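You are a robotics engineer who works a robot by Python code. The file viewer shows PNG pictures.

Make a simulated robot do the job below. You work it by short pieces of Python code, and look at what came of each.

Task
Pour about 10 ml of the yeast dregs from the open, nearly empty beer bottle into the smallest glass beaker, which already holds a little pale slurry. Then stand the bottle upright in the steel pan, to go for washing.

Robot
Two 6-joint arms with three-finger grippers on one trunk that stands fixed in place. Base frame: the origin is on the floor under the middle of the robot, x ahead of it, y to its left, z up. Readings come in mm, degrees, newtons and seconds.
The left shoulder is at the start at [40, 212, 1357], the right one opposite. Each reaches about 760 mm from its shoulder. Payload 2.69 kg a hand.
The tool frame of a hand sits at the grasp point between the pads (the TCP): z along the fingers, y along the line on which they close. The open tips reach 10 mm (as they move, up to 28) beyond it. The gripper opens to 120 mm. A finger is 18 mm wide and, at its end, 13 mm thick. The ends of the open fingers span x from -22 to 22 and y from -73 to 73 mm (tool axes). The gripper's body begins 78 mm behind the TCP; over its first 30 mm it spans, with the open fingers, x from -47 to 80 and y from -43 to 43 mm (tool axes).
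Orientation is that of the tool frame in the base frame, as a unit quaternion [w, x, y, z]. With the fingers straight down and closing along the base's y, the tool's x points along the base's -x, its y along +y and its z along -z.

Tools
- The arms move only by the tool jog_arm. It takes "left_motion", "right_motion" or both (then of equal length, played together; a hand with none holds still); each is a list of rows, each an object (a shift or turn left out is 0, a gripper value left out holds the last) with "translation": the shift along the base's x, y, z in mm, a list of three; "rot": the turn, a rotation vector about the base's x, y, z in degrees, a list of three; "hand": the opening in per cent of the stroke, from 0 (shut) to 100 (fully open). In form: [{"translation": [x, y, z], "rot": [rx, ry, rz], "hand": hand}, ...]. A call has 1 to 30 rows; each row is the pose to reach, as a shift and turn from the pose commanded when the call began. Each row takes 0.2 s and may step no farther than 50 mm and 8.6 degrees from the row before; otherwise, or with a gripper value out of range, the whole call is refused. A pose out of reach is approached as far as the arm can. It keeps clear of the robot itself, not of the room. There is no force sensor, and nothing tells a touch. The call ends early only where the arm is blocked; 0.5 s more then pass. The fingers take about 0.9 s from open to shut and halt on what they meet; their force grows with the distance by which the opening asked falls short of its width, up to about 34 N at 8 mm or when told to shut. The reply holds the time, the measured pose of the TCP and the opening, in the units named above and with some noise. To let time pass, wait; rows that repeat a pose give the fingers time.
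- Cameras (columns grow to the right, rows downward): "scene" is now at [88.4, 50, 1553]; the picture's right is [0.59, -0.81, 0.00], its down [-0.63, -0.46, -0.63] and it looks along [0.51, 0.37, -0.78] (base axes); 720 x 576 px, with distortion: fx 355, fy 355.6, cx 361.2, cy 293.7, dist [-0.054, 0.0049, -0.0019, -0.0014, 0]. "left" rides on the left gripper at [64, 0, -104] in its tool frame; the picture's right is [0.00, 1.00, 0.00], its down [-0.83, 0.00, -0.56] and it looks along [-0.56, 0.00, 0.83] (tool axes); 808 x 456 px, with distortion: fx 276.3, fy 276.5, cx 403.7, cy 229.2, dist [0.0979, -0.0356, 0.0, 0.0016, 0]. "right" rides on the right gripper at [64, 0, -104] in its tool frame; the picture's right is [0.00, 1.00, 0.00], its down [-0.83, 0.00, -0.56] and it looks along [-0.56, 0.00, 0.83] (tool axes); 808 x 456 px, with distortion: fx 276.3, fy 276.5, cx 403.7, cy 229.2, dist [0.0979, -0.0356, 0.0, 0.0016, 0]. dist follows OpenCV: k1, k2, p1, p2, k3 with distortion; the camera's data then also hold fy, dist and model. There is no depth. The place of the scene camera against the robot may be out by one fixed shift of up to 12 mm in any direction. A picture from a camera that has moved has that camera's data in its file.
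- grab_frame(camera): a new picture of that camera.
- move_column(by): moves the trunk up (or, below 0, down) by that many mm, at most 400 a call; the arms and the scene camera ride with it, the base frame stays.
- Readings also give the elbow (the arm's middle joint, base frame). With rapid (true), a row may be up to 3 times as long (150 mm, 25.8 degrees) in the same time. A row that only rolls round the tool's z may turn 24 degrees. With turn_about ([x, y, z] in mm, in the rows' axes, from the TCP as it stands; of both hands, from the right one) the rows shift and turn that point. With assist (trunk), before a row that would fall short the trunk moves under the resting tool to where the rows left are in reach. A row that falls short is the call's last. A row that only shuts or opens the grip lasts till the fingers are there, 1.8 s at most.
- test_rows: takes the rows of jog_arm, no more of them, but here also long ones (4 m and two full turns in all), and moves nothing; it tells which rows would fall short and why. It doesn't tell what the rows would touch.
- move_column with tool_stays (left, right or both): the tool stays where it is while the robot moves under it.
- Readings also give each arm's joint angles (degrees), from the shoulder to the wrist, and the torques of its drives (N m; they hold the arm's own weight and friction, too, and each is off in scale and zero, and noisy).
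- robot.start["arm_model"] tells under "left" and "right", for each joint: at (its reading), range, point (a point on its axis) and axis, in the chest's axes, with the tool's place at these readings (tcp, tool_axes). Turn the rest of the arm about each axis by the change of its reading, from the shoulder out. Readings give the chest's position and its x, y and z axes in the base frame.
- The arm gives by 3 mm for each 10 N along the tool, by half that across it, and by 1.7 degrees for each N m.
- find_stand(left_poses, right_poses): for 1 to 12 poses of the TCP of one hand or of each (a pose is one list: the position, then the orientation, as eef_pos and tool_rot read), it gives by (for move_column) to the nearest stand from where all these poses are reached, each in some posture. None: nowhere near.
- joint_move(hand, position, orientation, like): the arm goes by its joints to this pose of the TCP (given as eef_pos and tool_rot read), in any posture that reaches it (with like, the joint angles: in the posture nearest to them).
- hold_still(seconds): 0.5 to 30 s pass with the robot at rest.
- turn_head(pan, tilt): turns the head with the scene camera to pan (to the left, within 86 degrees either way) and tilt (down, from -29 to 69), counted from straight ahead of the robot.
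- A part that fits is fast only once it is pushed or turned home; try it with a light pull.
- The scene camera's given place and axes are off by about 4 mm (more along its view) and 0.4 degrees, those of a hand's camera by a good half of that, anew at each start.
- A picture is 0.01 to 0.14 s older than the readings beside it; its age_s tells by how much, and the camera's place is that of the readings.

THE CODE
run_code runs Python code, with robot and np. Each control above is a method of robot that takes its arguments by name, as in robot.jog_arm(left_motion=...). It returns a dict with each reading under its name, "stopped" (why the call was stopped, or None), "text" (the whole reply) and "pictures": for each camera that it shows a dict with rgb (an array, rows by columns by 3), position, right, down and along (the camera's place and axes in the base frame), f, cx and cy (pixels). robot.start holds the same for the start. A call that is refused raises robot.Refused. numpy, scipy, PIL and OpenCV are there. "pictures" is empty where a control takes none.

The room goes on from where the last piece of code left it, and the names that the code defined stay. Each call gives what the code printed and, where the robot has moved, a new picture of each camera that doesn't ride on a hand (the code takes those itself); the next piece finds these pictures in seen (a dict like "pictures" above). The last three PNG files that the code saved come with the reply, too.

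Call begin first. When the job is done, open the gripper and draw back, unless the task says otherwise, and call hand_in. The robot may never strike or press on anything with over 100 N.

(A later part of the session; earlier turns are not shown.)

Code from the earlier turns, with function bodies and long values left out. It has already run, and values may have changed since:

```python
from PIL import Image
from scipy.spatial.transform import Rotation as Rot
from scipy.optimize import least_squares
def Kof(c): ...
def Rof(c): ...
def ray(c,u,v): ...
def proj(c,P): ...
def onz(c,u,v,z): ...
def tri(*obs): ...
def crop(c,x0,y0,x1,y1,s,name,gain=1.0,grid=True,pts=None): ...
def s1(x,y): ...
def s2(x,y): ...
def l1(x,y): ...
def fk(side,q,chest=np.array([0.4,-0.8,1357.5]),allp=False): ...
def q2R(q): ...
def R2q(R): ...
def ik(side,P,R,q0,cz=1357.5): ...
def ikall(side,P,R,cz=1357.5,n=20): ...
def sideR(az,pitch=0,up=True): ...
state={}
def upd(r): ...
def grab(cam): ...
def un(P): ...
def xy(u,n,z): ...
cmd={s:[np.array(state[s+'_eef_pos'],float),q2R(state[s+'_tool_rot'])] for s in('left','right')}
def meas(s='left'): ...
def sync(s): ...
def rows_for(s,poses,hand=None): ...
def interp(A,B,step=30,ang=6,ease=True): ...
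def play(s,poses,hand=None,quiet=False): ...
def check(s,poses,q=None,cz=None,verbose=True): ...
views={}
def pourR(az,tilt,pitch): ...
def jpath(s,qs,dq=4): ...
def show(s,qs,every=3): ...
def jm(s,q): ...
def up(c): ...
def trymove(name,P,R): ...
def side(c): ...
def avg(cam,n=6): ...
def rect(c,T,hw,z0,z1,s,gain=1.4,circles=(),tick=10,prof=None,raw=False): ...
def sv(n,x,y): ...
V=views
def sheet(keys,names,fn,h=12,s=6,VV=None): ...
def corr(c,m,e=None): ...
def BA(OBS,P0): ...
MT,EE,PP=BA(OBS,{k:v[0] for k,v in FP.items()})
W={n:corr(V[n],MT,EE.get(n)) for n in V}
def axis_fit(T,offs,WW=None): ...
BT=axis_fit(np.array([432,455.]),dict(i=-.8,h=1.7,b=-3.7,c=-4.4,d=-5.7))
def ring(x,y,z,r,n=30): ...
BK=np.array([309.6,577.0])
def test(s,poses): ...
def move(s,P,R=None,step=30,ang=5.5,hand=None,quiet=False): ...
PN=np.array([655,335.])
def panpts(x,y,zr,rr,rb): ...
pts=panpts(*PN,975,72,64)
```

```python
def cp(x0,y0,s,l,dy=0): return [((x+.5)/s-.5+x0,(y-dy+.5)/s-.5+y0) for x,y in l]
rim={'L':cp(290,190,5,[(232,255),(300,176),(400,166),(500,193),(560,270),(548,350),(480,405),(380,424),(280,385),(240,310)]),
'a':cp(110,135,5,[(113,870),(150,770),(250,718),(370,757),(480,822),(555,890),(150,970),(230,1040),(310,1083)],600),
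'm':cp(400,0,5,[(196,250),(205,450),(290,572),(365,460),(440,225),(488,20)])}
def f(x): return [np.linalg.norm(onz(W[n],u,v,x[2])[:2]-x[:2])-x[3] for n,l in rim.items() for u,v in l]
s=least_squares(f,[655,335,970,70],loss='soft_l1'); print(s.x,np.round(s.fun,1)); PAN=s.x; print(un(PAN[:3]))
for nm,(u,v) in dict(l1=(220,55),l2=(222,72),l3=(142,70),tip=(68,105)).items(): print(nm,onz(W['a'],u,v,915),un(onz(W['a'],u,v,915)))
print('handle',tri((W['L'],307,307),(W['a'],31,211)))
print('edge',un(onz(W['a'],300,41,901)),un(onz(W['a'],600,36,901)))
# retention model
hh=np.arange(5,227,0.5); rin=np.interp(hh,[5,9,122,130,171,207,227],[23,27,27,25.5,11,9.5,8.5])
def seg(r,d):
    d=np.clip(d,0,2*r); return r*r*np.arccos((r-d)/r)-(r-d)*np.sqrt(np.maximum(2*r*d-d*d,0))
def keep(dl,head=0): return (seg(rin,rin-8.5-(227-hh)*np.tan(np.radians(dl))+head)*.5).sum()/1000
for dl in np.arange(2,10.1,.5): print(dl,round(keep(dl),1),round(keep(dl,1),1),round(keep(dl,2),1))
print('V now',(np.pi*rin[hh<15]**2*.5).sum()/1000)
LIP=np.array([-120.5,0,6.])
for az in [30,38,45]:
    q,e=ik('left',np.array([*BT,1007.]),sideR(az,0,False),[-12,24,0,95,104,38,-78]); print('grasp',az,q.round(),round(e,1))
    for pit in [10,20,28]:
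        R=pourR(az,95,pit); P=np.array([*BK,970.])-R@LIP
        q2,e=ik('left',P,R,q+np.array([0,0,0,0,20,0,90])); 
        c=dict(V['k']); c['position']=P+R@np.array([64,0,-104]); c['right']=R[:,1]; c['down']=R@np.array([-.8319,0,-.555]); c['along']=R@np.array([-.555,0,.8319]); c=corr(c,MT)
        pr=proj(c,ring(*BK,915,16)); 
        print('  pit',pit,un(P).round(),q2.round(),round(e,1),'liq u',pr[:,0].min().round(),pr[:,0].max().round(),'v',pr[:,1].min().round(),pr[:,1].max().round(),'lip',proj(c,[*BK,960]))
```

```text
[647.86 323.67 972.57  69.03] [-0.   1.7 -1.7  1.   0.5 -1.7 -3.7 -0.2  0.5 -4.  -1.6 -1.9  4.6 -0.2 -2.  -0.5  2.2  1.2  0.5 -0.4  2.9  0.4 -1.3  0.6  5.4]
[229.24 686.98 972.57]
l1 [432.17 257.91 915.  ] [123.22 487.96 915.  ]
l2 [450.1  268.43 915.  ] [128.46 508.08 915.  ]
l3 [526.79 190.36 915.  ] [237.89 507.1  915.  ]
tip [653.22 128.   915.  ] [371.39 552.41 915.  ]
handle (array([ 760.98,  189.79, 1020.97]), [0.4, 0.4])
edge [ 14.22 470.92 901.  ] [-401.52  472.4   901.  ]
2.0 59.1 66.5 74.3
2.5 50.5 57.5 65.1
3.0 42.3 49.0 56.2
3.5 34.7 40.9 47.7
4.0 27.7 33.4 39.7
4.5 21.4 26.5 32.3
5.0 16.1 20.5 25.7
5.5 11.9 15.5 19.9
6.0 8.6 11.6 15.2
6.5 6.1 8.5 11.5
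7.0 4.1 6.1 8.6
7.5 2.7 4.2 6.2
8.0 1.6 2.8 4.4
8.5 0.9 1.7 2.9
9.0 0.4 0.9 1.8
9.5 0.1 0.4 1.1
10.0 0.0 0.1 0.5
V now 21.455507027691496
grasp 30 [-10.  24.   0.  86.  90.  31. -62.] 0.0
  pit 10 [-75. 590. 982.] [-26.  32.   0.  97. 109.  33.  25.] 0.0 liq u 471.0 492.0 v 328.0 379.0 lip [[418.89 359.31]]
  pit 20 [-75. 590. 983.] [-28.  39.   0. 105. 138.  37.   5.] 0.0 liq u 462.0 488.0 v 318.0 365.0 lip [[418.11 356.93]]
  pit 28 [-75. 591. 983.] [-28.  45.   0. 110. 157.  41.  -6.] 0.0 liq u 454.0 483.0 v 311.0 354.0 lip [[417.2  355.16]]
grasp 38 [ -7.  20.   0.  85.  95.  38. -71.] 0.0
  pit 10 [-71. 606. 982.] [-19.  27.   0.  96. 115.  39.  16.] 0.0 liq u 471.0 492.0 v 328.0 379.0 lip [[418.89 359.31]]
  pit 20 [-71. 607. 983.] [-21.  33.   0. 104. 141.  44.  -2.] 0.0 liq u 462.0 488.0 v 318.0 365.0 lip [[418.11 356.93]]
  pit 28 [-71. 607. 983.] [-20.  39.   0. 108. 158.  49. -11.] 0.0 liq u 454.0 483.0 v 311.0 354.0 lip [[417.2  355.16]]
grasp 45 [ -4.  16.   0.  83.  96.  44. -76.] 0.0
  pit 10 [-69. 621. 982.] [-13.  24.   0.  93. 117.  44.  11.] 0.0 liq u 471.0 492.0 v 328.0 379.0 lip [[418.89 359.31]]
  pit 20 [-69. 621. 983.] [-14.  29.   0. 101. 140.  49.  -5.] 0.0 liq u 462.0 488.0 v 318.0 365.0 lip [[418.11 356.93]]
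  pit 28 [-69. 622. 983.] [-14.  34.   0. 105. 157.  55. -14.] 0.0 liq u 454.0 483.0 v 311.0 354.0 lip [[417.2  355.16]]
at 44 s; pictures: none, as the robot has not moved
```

```python
RG=sideR(38,0,False); ZG=RG[:,2]; PG=np.array([*BT,1007.])-6*ZG
move('left',xy(0,510,1060),pourR(33,80,3))
move('left',PG-120*ZG+[0,0,35],RG)
move('left',PG-70*ZG,RG,step=20)
robot.hold_still(seconds=0.5)
V['pre']=avg('left',3); W['pre']=corr(V['pre'],MT)
pts=np.vstack([ring(*BT,1127,11),ring(*BT,1023,30.3),ring(*BT,1072,14)])
crop(W['pre'],150,0,660,400,3,'a.png',1.4,pts=proj(W['pre'],pts))
crop(grab('scene'),300,200,480,420,5,'b.png',1.3)
```

```text
left at [ 360.7  362.2 1059.7] un [  -1.06  511.17 1059.7 ] err 1.6 mm 0.28 deg q [-26.0, 8.5, 0.0, 119.2, 106.2, 37.8, -18.7] grip 120.0 chest 1357.2
left at [ 338.9  384.4 1040.8] un [ -32.17  511.45 1040.8 ] err 2.1 mm 0.26 deg q [-28.0, 9.6, 0.0, 113.3, 93.3, 41.8, -82.8] grip 120.0 chest 1357.2
left at [ 378.2  415.2 1007.3] un [ -26.16  561.02 1007.3 ] err 1.7 mm 0.33 deg q [-18.8, 13.8, 0.0, 98.0, 90.4, 41.0, -73.0] grip 120.0 chest 1357.2
at 52 s; pictures: scene, a.png, b.png
```

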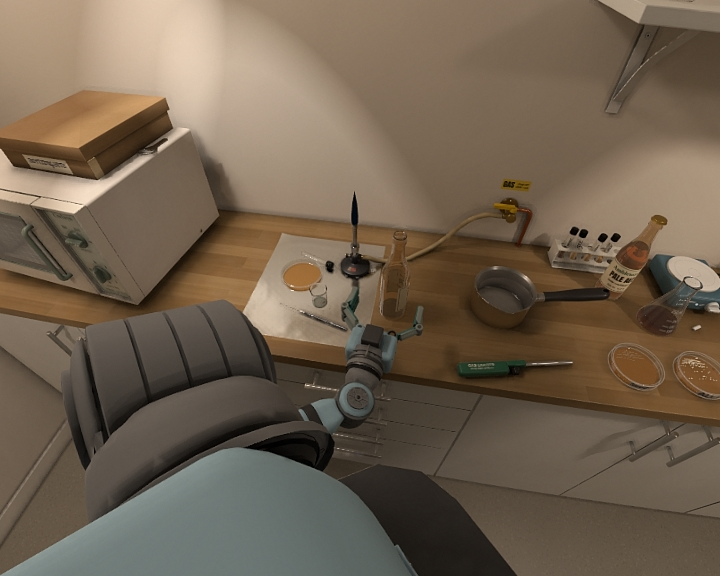

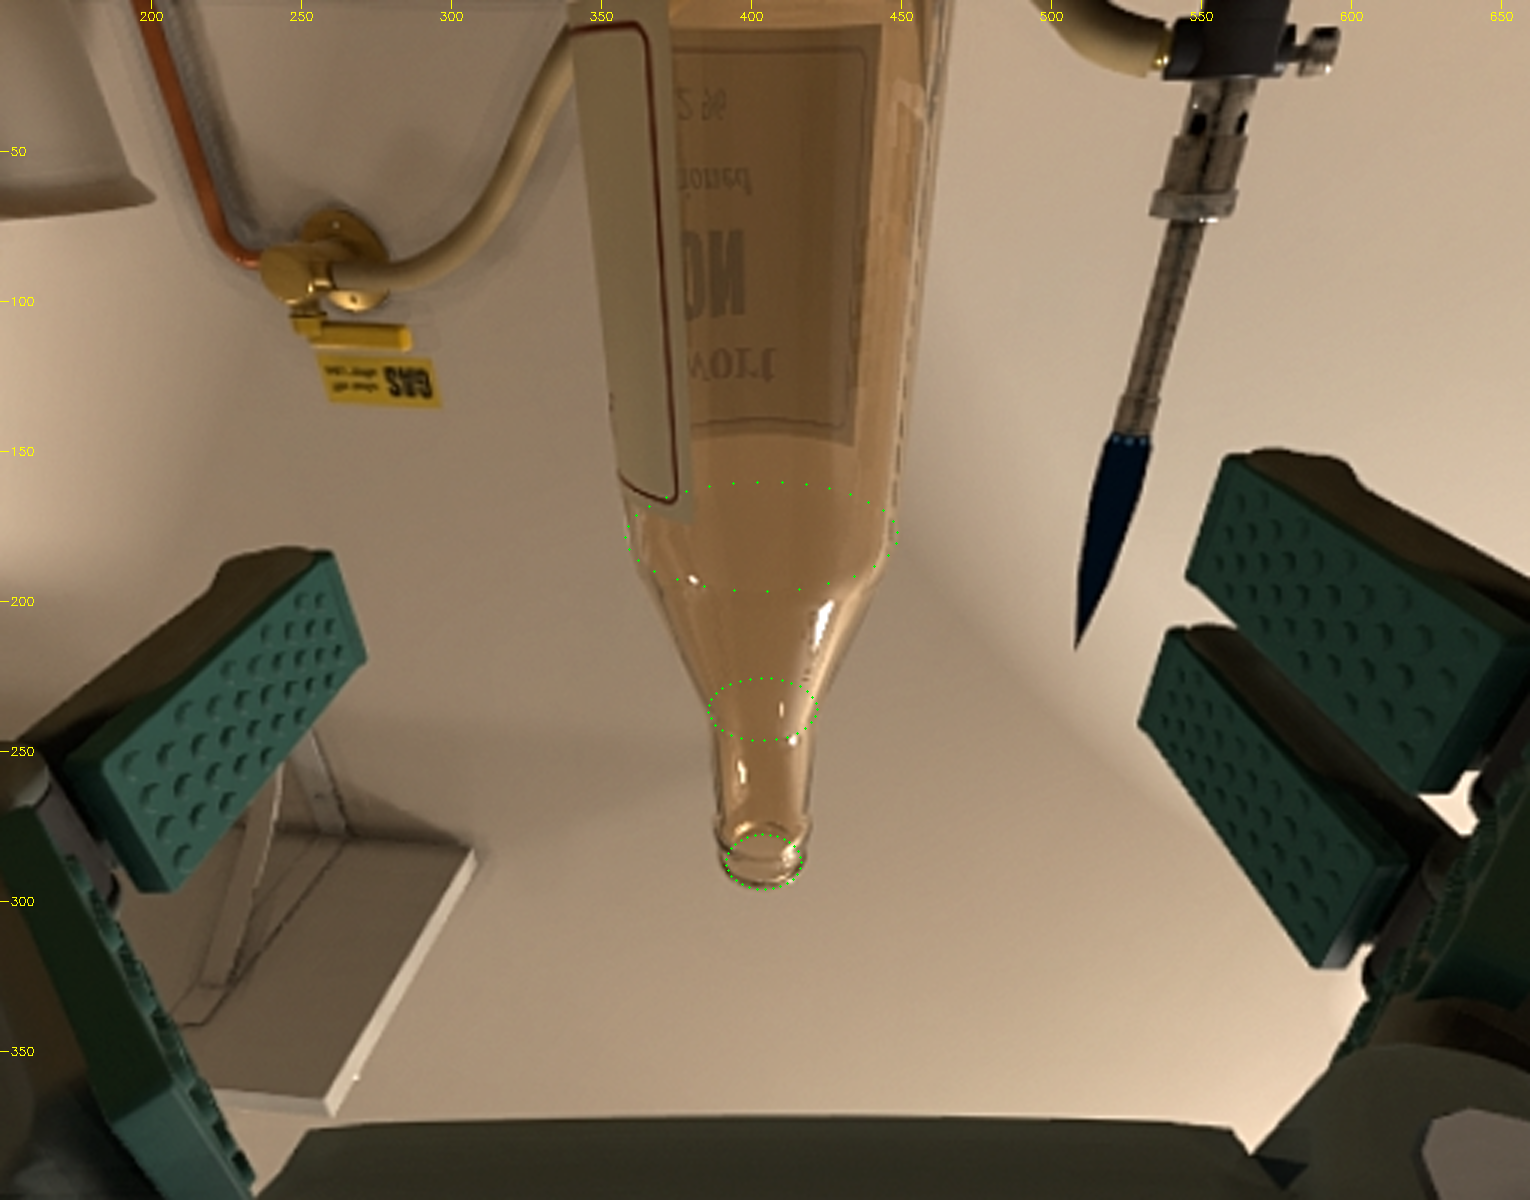

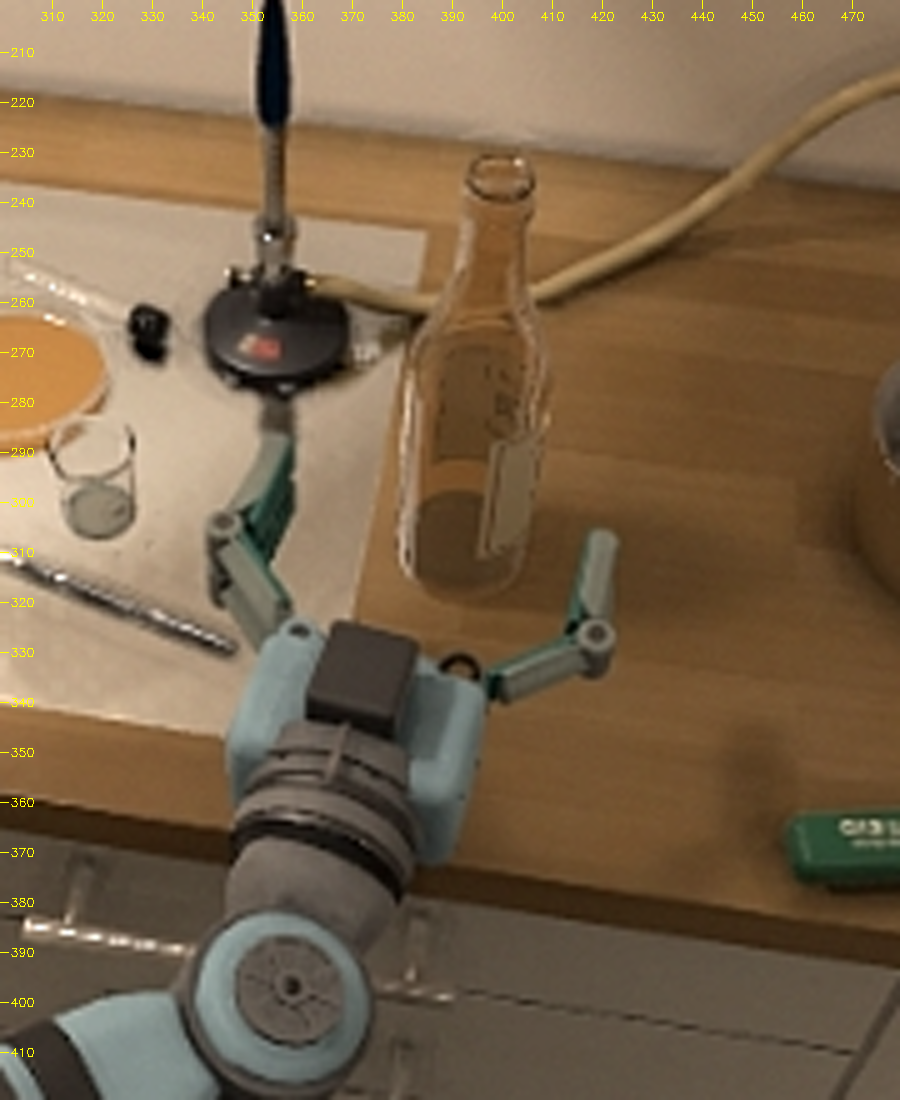

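```python
move('left',PG,RG,step=15)
def grip(vals):
    r=upd(robot.jog_arm(left_motion=[{'hand':float(v)} for v in vals])); print('grip',state['left_grip_width'],state['left_eef_pos']); return r
grip([90,80,70,62,60,60,60])
V['g0']=avg('left',3); W['g0']=corr(V['g0'],MT)
crop(W['g0'],150,0,660,400,3,'a.png',1.4,pts=proj(W['g0'],pts))
crop(grab('scene'),320,220,470,390,6,'b.png',1.3)
```

```text
left at [ 433.7  457.9 1005.8] un [ -17.11  630.46 1005.8 ] err 2.2 mm 0.34 deg q [-7.7, 19.1, 0.0, 86.1, 94.7, 38.0, -71.4] grip 120.0 chest 1357.2
grip 71.2 [434.2, 458.4, 1005.7]
at 56 s; pictures: scene, a.png, b.png
```

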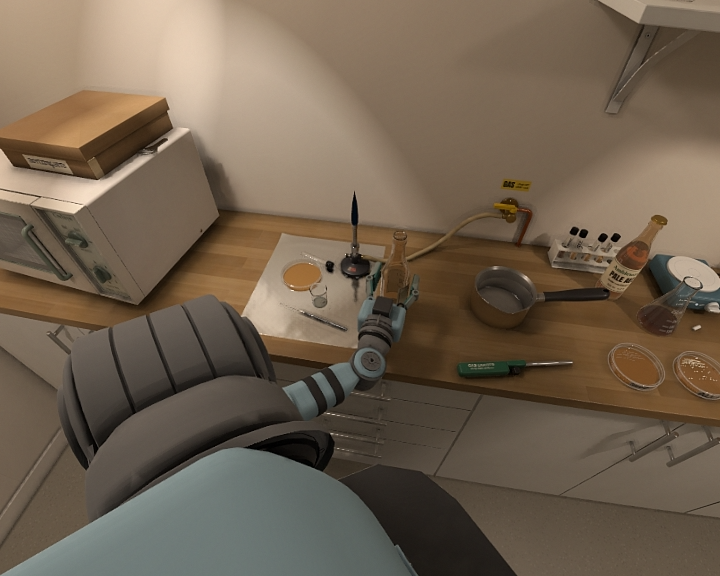

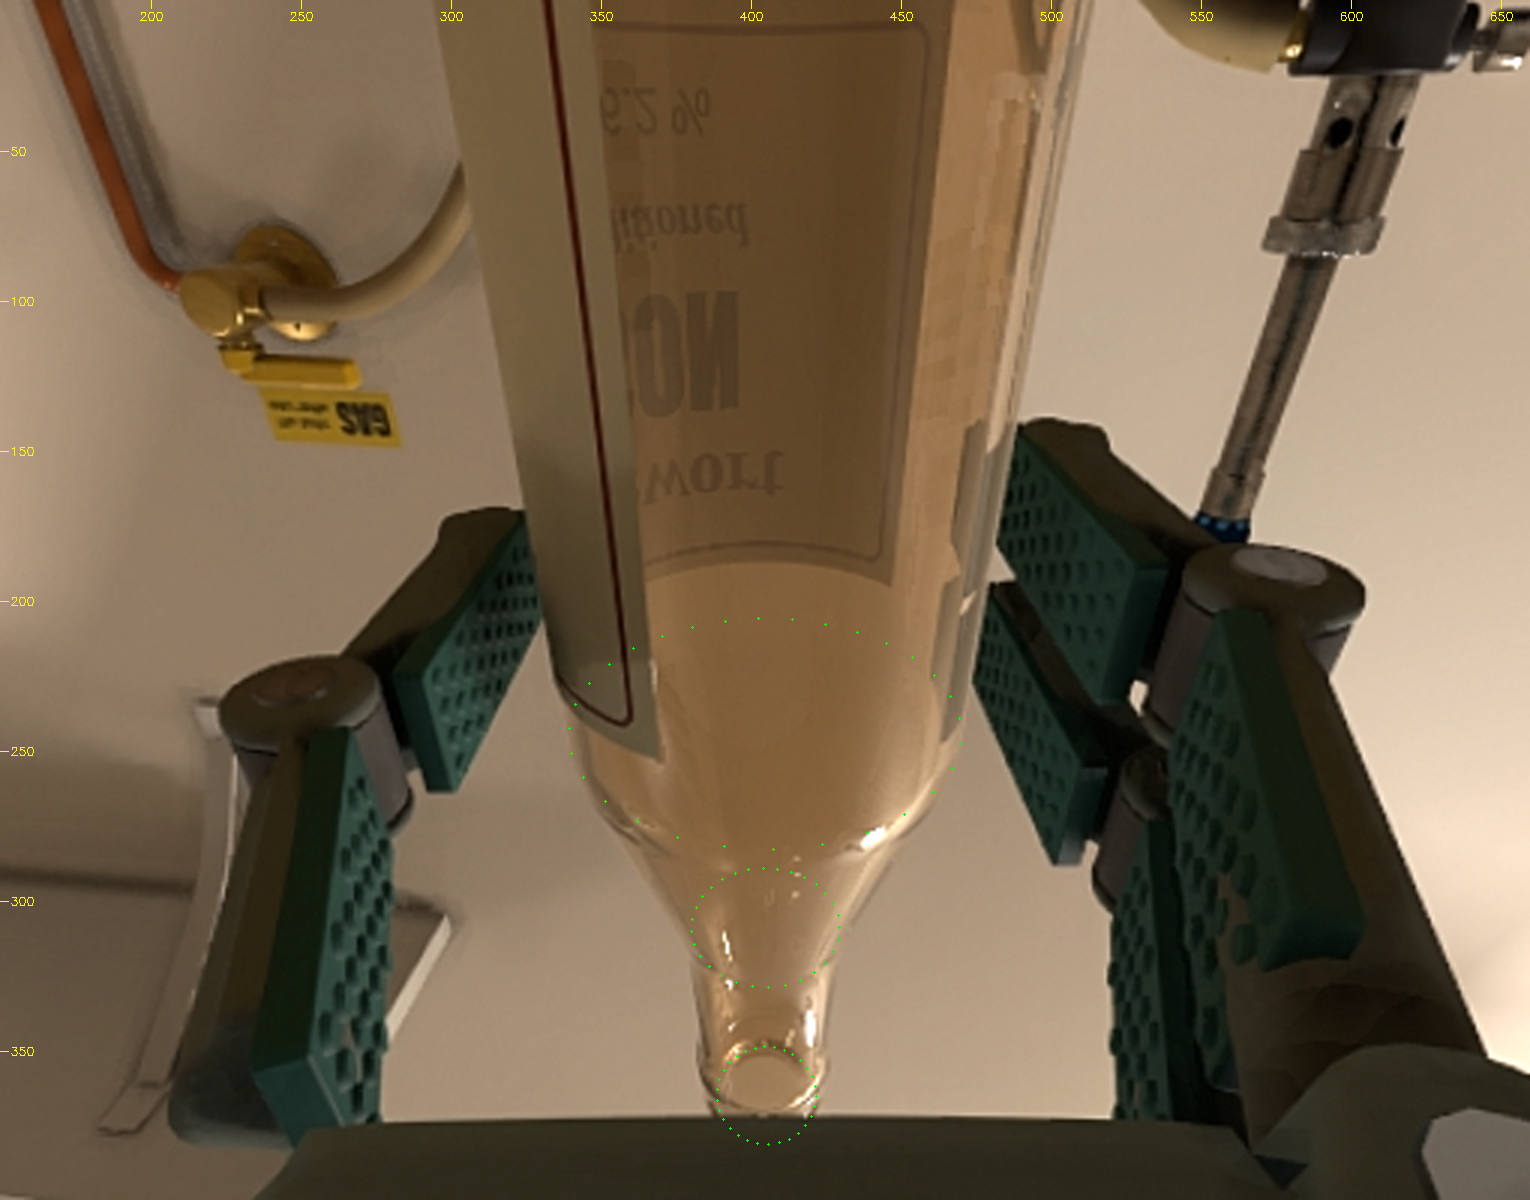

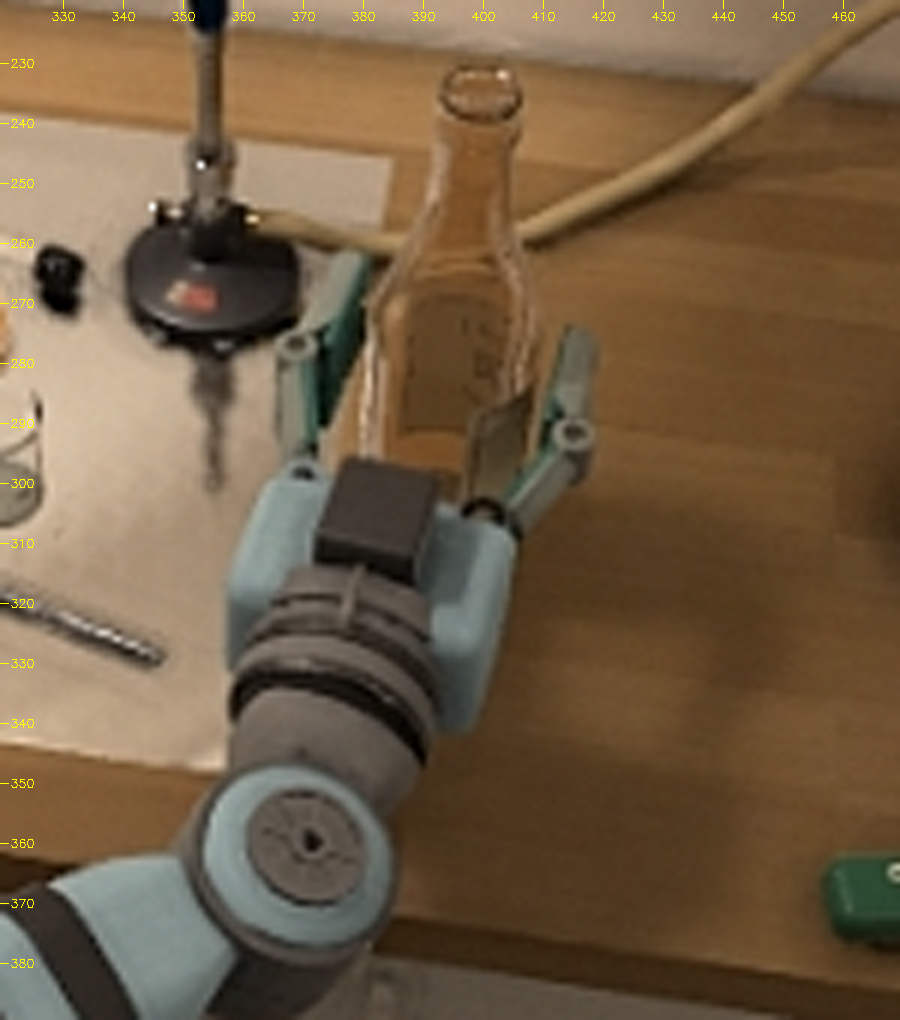

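```python
move('left',PG-5*ZG+[0,0,1.5],RG,step=5)
robot.hold_still(seconds=0.5)
grip([57,54,51,48,45,42,40,40,40,40])
upd(robot.hold_still(seconds=0.6)); print(state['left_grip_width'],meas())
V['g1']=avg('left',4); W['g1']=corr(V['g1'],MT)
crop(W['g1'],150,0,660,400,3,'a.png',1.4,pts=proj(W['g1'],pts))
P,R=meas(); print('bottle top in tool',R.T@(np.array([*BT,1127.5])-P),'base',R.T@(np.array([*BT,901])-P))
```

```text
left at [ 428.8  455.  1007.6] un [ -18.53  624.94 1007.6 ] err 1.4 mm 0.34 deg q [-8.7, 19.1, 0.0, 87.7, 95.7, 38.3, -72.6] grip 71.4 chest 1357.2
grip 59.5 [428.7, 454.8, 1007.6]
59.5 (array([ 428.7,  454.8, 1007.6]), array([[-0.  , -0.62,  0.79],
       [-0.  ,  0.79,  0.62],
       [-1.  ,  0.  , -0.  ]]))
bottle top in tool [-119.94    0.01    9.64] base [106.56  -0.3   10.55]
at 61 s; pictures: scene, a.png
```

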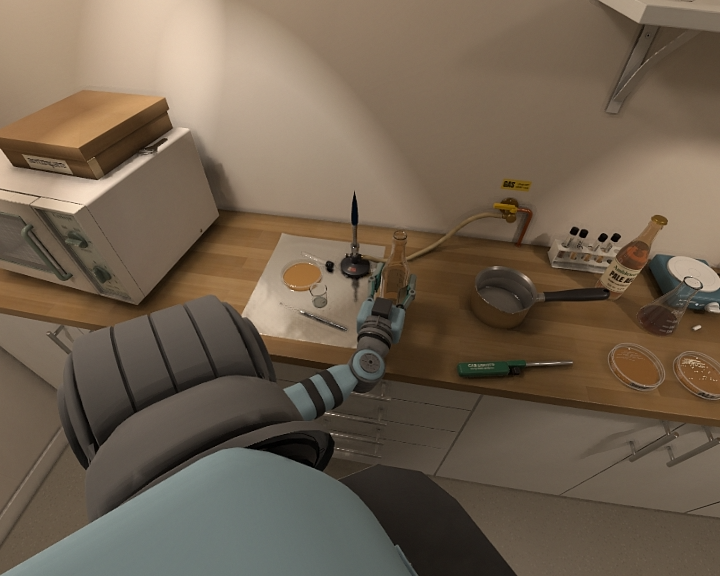

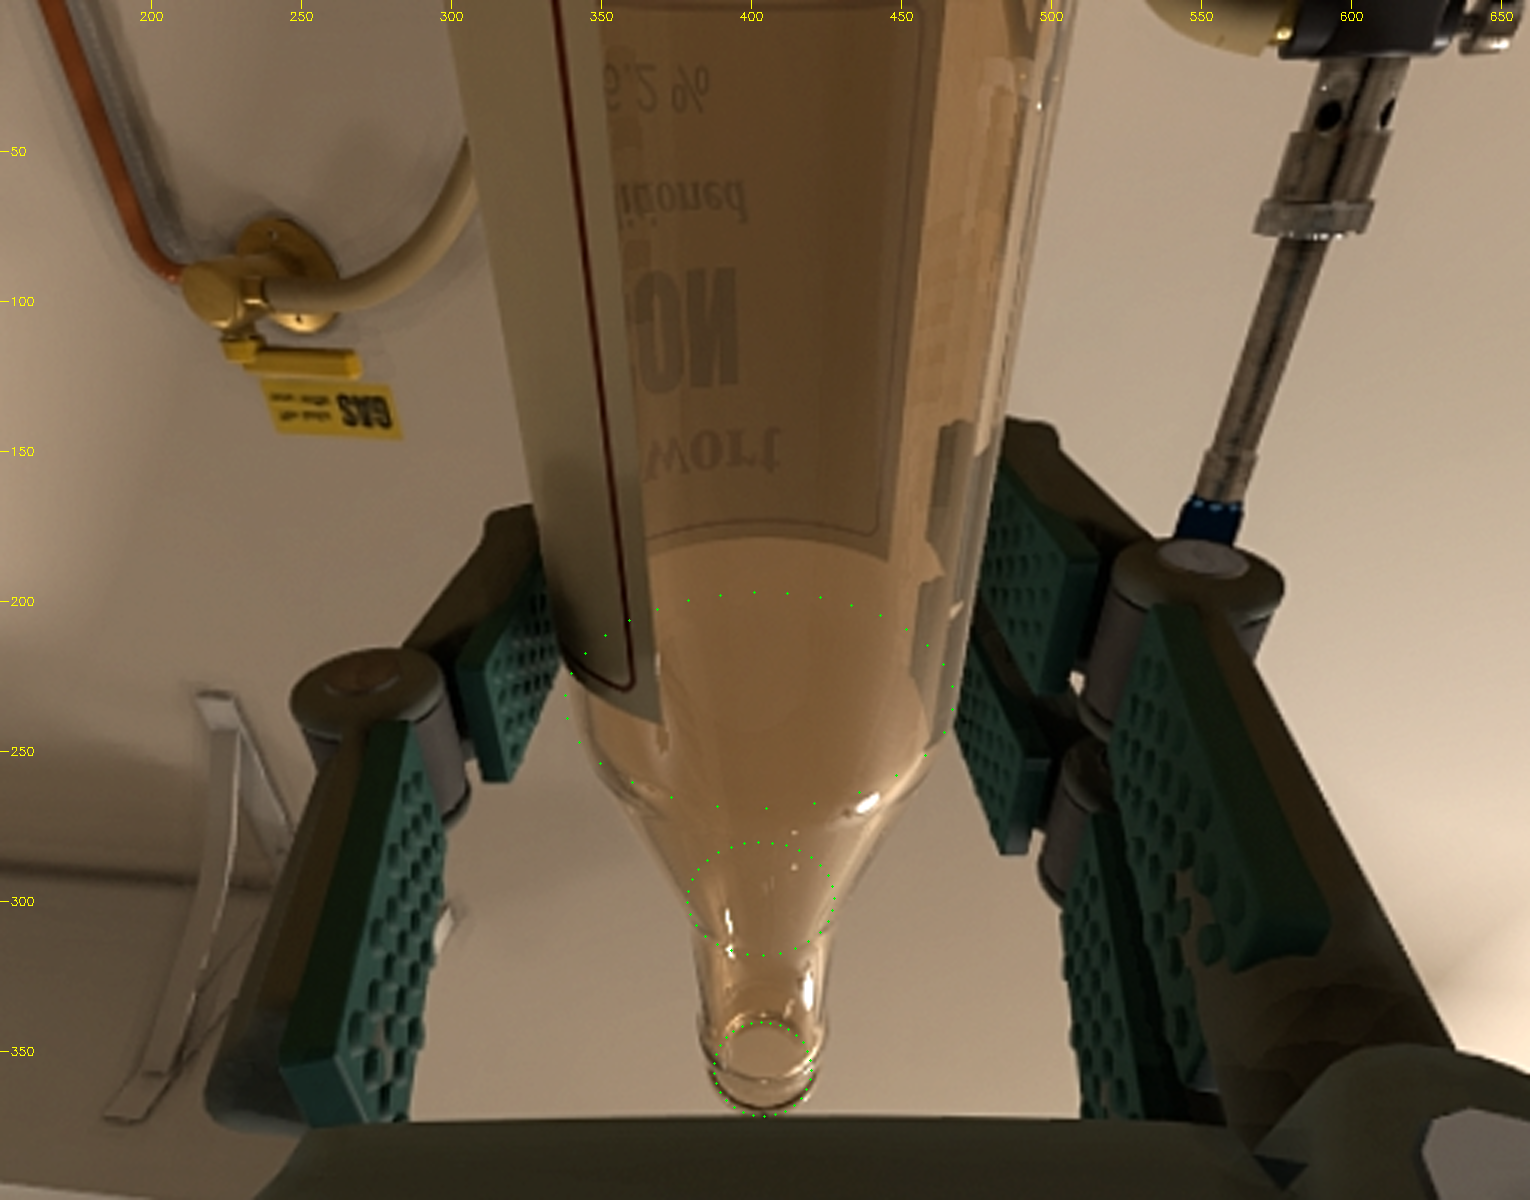

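```python
MO=np.array([-119.,0.3,10.5]); AZ=38
move('left',cmd['left'][0]+[0,0,30],step=10)
V['l1']=avg('left',3)
def bottle_pts():
    th=np.linspace(0,2*np.pi,30,endpoint=False); out=[]
    for h,r in [(0,11),(54.5,14),(103.5,30.3)]:
        out.append(np.stack([MO[0]+h+0*th,MO[1]+r*np.cos(th),MO[2]+r*np.sin(th)],1))
    return np.vstack(out)
def pose_at(tilt,zm,off=(0,0),pit=20):
    R=pourR(AZ,tilt,pit); a=np.radians(AZ); fwd=np.array([np.cos(a),np.sin(a),0]); lf=np.array([-np.sin(a),np.cos(a),0])
    M=np.array([*BK,zm])+off[0]*lf+off[1]*fwd
    return M-R@MO,R
way=[pose_at(25,1140,(-90,0),4),pose_at(50,1100,(-45,0),12),pose_at(75,1035,(-15,0),20)]
A=cmd['left']; poses=[]
for B in way: poses+=interp(A,B,15,3,ease=False); A=B
print(len(poses),test('left',poses)); check('left',poses)
for P,R in poses[::3]:
    b=P+R@(MO+[226.5,0,0]); print(un(P).round(),'base',un(b).round(),'low',round(b[2]-30*np.sqrt(1-R[2,0]**2)))
a=crop(V['g1'],300,150,510,380,3,None,1.4); b=crop(V['l1'],300,150,510,380,3,None,1.4); Image.fromarray(np.hstack([a,b])).save('a.png')
```

```text
left at [ 428.7  454.7 1037.4] un [ -18.38  624.66 1037.4 ] err 1.4 mm 0.26 deg q [-10.4, 21.3, 0.0, 96.1, 105.7, 40.3, -83.0] grip 59.5 chest 1358.2
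27 every row is in reach
check worst 0.0 maxjump 3.3 [-17.  28.   0. 109. 141.  55. -31.]
[ -22.  621. 1038.] base [-16. 631. 930.] low 929
[ -33.  613. 1036.] base [-11. 621. 930.] low 924
[ -43.  605. 1034.] base [ -7. 611. 932.] low 922
[ -51.  599. 1032.] base [ -1. 603. 936.] low 922
[ -52.  600. 1029.] base [ 11. 602. 941.] low 924
[ -53.  600. 1027.] base [ 22. 601. 949.] low 928
[ -54.  600. 1023.] base [ 30. 600. 956.] low 932
[ -57.  601. 1018.] base [ 37. 598. 963.] low 937
[ -59.  601. 1012.] base [ 41. 598. 971.] low 943
at 63 s; pictures: scene, a.png
```

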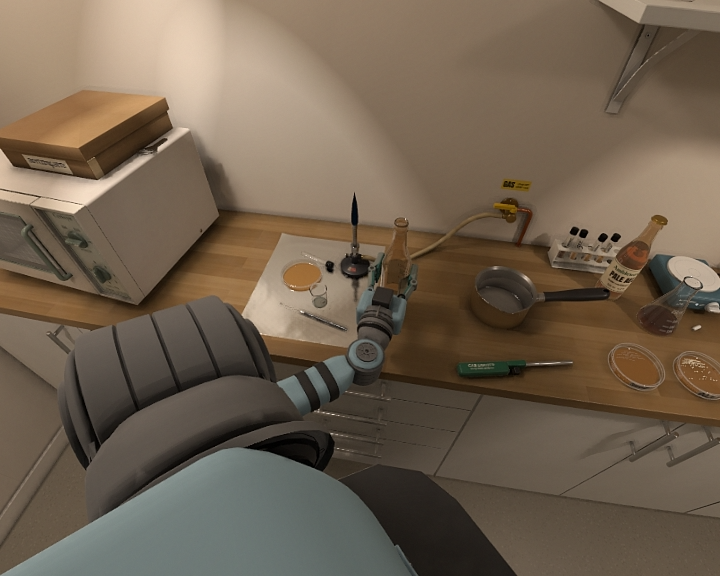

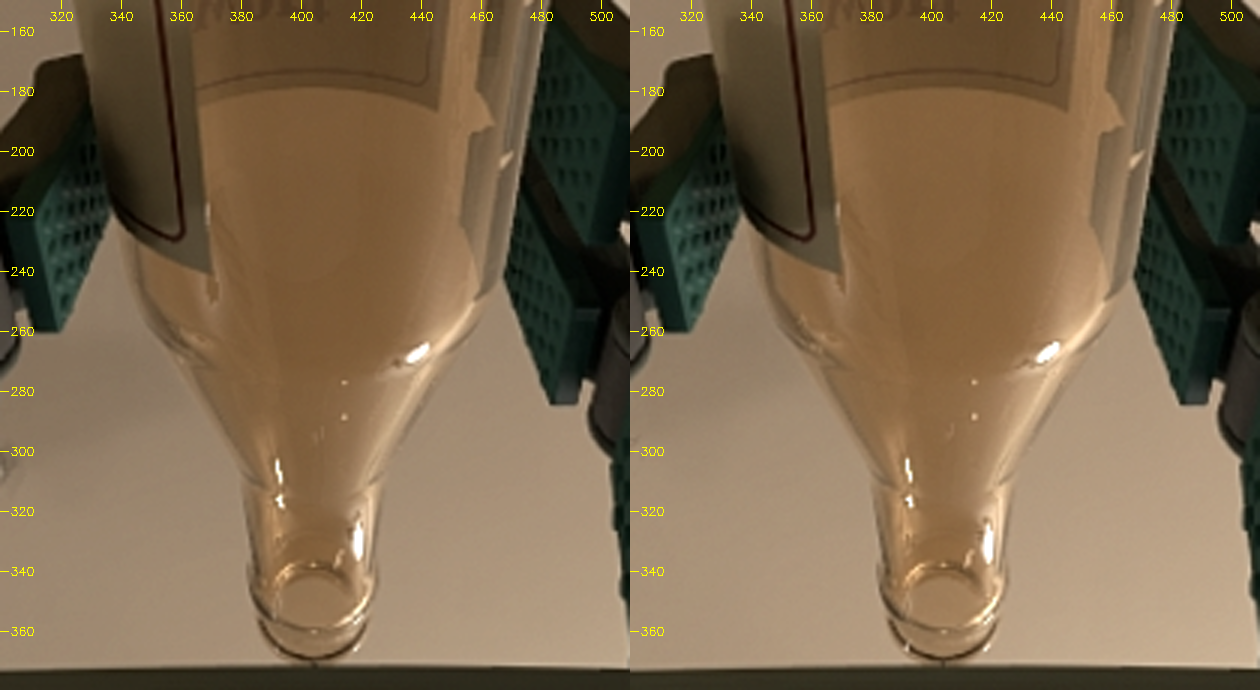

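```python
def smooth(poses,n):
    # retime a polyline of poses with ease in/out
    A=[tuple(cmd['left'])]+list(poses); out=[]
    for i in range(1,n+1):
        t=i/n; t=t*t*(3-2*t); x=t*(len(A)-1); k=min(int(x),len(A)-2); fr=x-k
        (P0,R0_),(P1,R1_)=A[k],A[k+1]
        out.append((P0+(P1-P0)*fr,Rot.from_rotvec(Rot.from_matrix(R1_@R0_.T).as_rotvec()*fr).as_matrix()@R0_))
    return out
play('left',smooth(poses,30))
upd(robot.hold_still(seconds=1.0))
def look(name,n=4,fn='a.png',lvl=907,dots=True):
    V[name]=avg('left',n); W[name]=corr(V[name],MT); c=W[name]; P,R=meas()
    pts=np.vstack([ring(*BK,951,18.5),ring(*BK,lvl,16),P+bottle_pts()[:30]@R.T])
    a=crop(c,340,240,560,390,5,None,1.4,grid=False,pts=proj(c,pts)); b=crop(c,340,240,560,390,5,None,1.4,grid=False)
    Image.fromarray(np.hstack([np.rot90(a,-1),np.rot90(b,-1)])).save(fn)
    m=P+R@MO; print('mouth',m,'off',m[:2]-BK,'tilt',np.degrees(np.arccos(-R[2,0])).round(2))
look('t75')
Image.fromarray(side(V['t75'])).resize((684,1212),Image.LANCZOS).save('b.png')
```

```text
left at [ 383.8  469.6 1007.8] un [ -60.67  603.44 1007.8 ] err 2.2 mm 0.23 deg q [-16.5, 28.5, 0.0, 109.3, 141.3, 55.0, -31.0] grip 59.5 chest 1358.2
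mouth [ 320.21  567.12 1034.65] off [10.61 -9.88] tilt 75.16
at 70 s; pictures: scene, a.png, b.png
```

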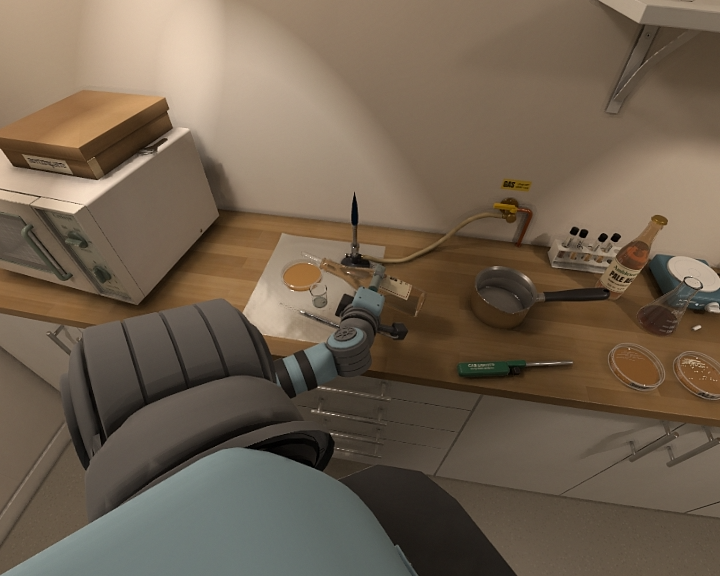

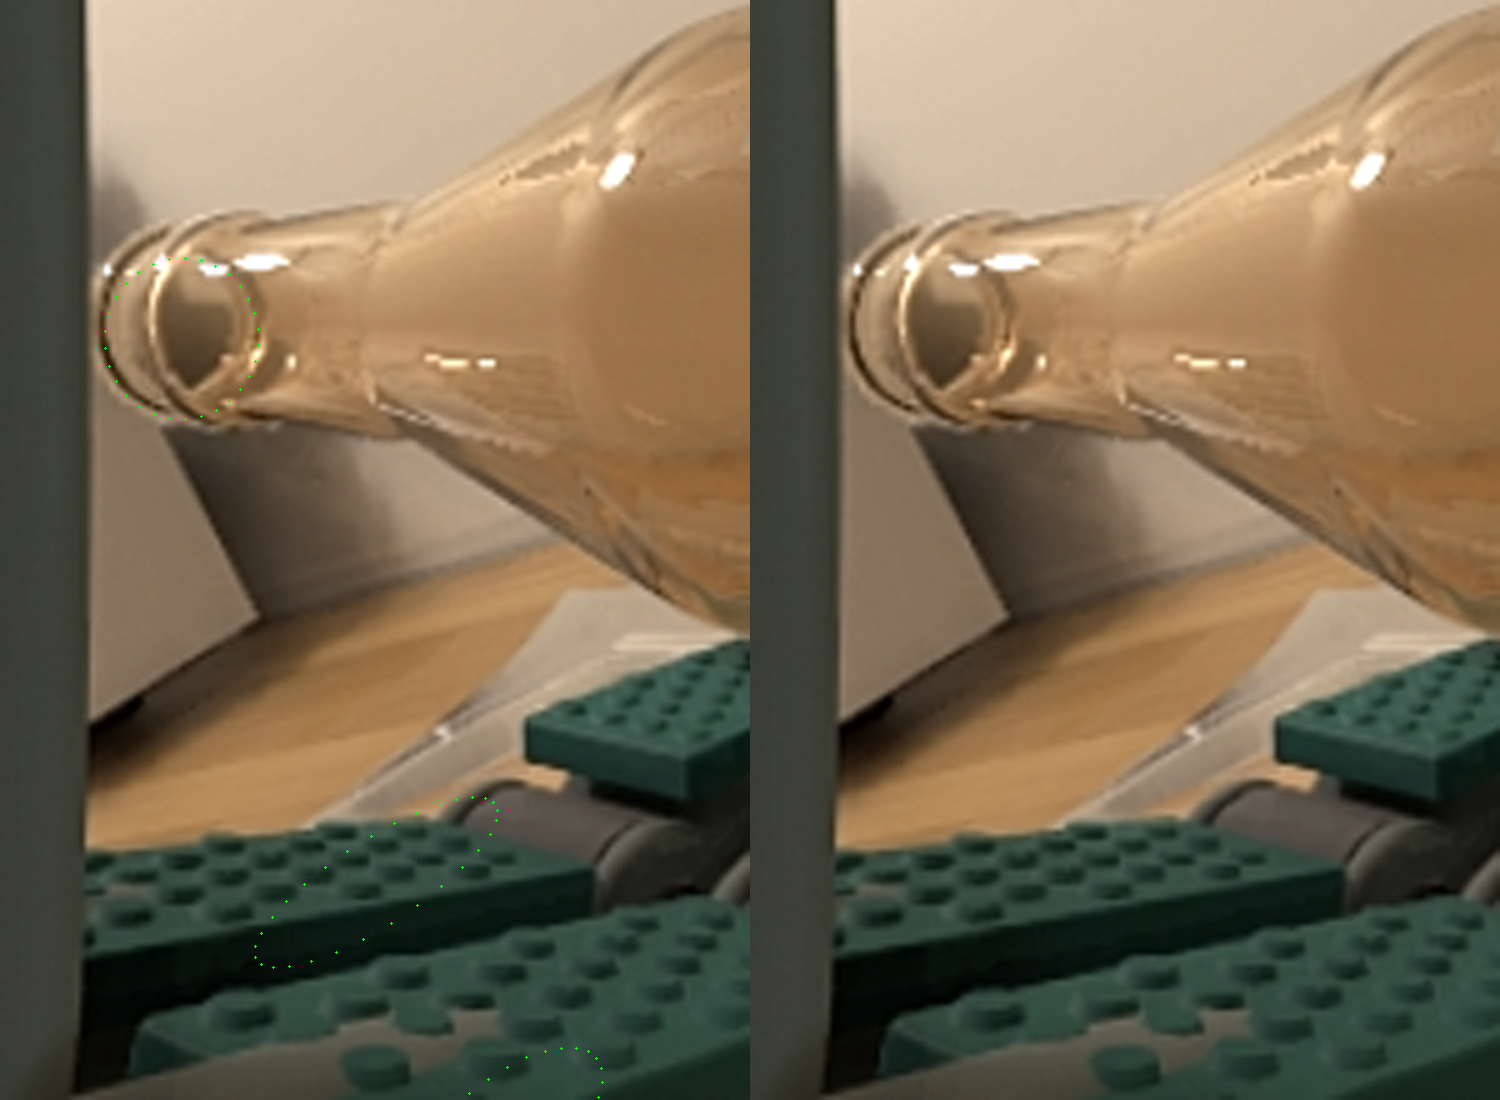

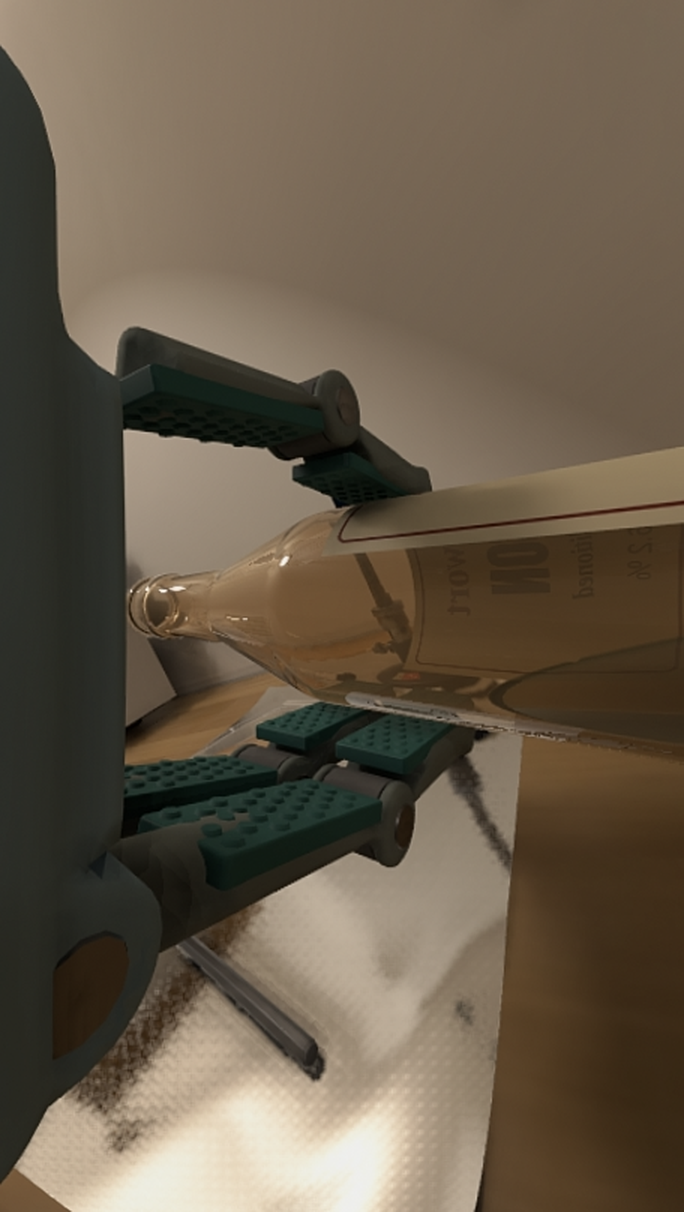

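```python
MO=np.array([-119.,-1.7,10.5])
P,R=pose_at(88,982)
move('left',P,R,step=6,ang=1.2)
upd(robot.hold_still(seconds=1.0))
look('t88')
Sx=avg('scene',4); crop(Sx,290,240,430,340,9,'b.png',1.3)
Image.fromarray(side(V['t88'])[250:600]).resize((1368,1050),Image.LANCZOS).save('c.png')
```

```text
left at [374.6 477.6 979.3] un [-72.83 602.6  979.3 ] err 1.0 mm 0.14 deg q [-19.9, 31.0, 0.0, 103.6, 139.2, 45.8, -10.3] grip 59.5 chest 1358.2
mouth [309.43 577.62 981.37] off [-0.17  0.62] tilt 88.09
at 74 s; pictures: scene, a.png, b.png, c.png
```

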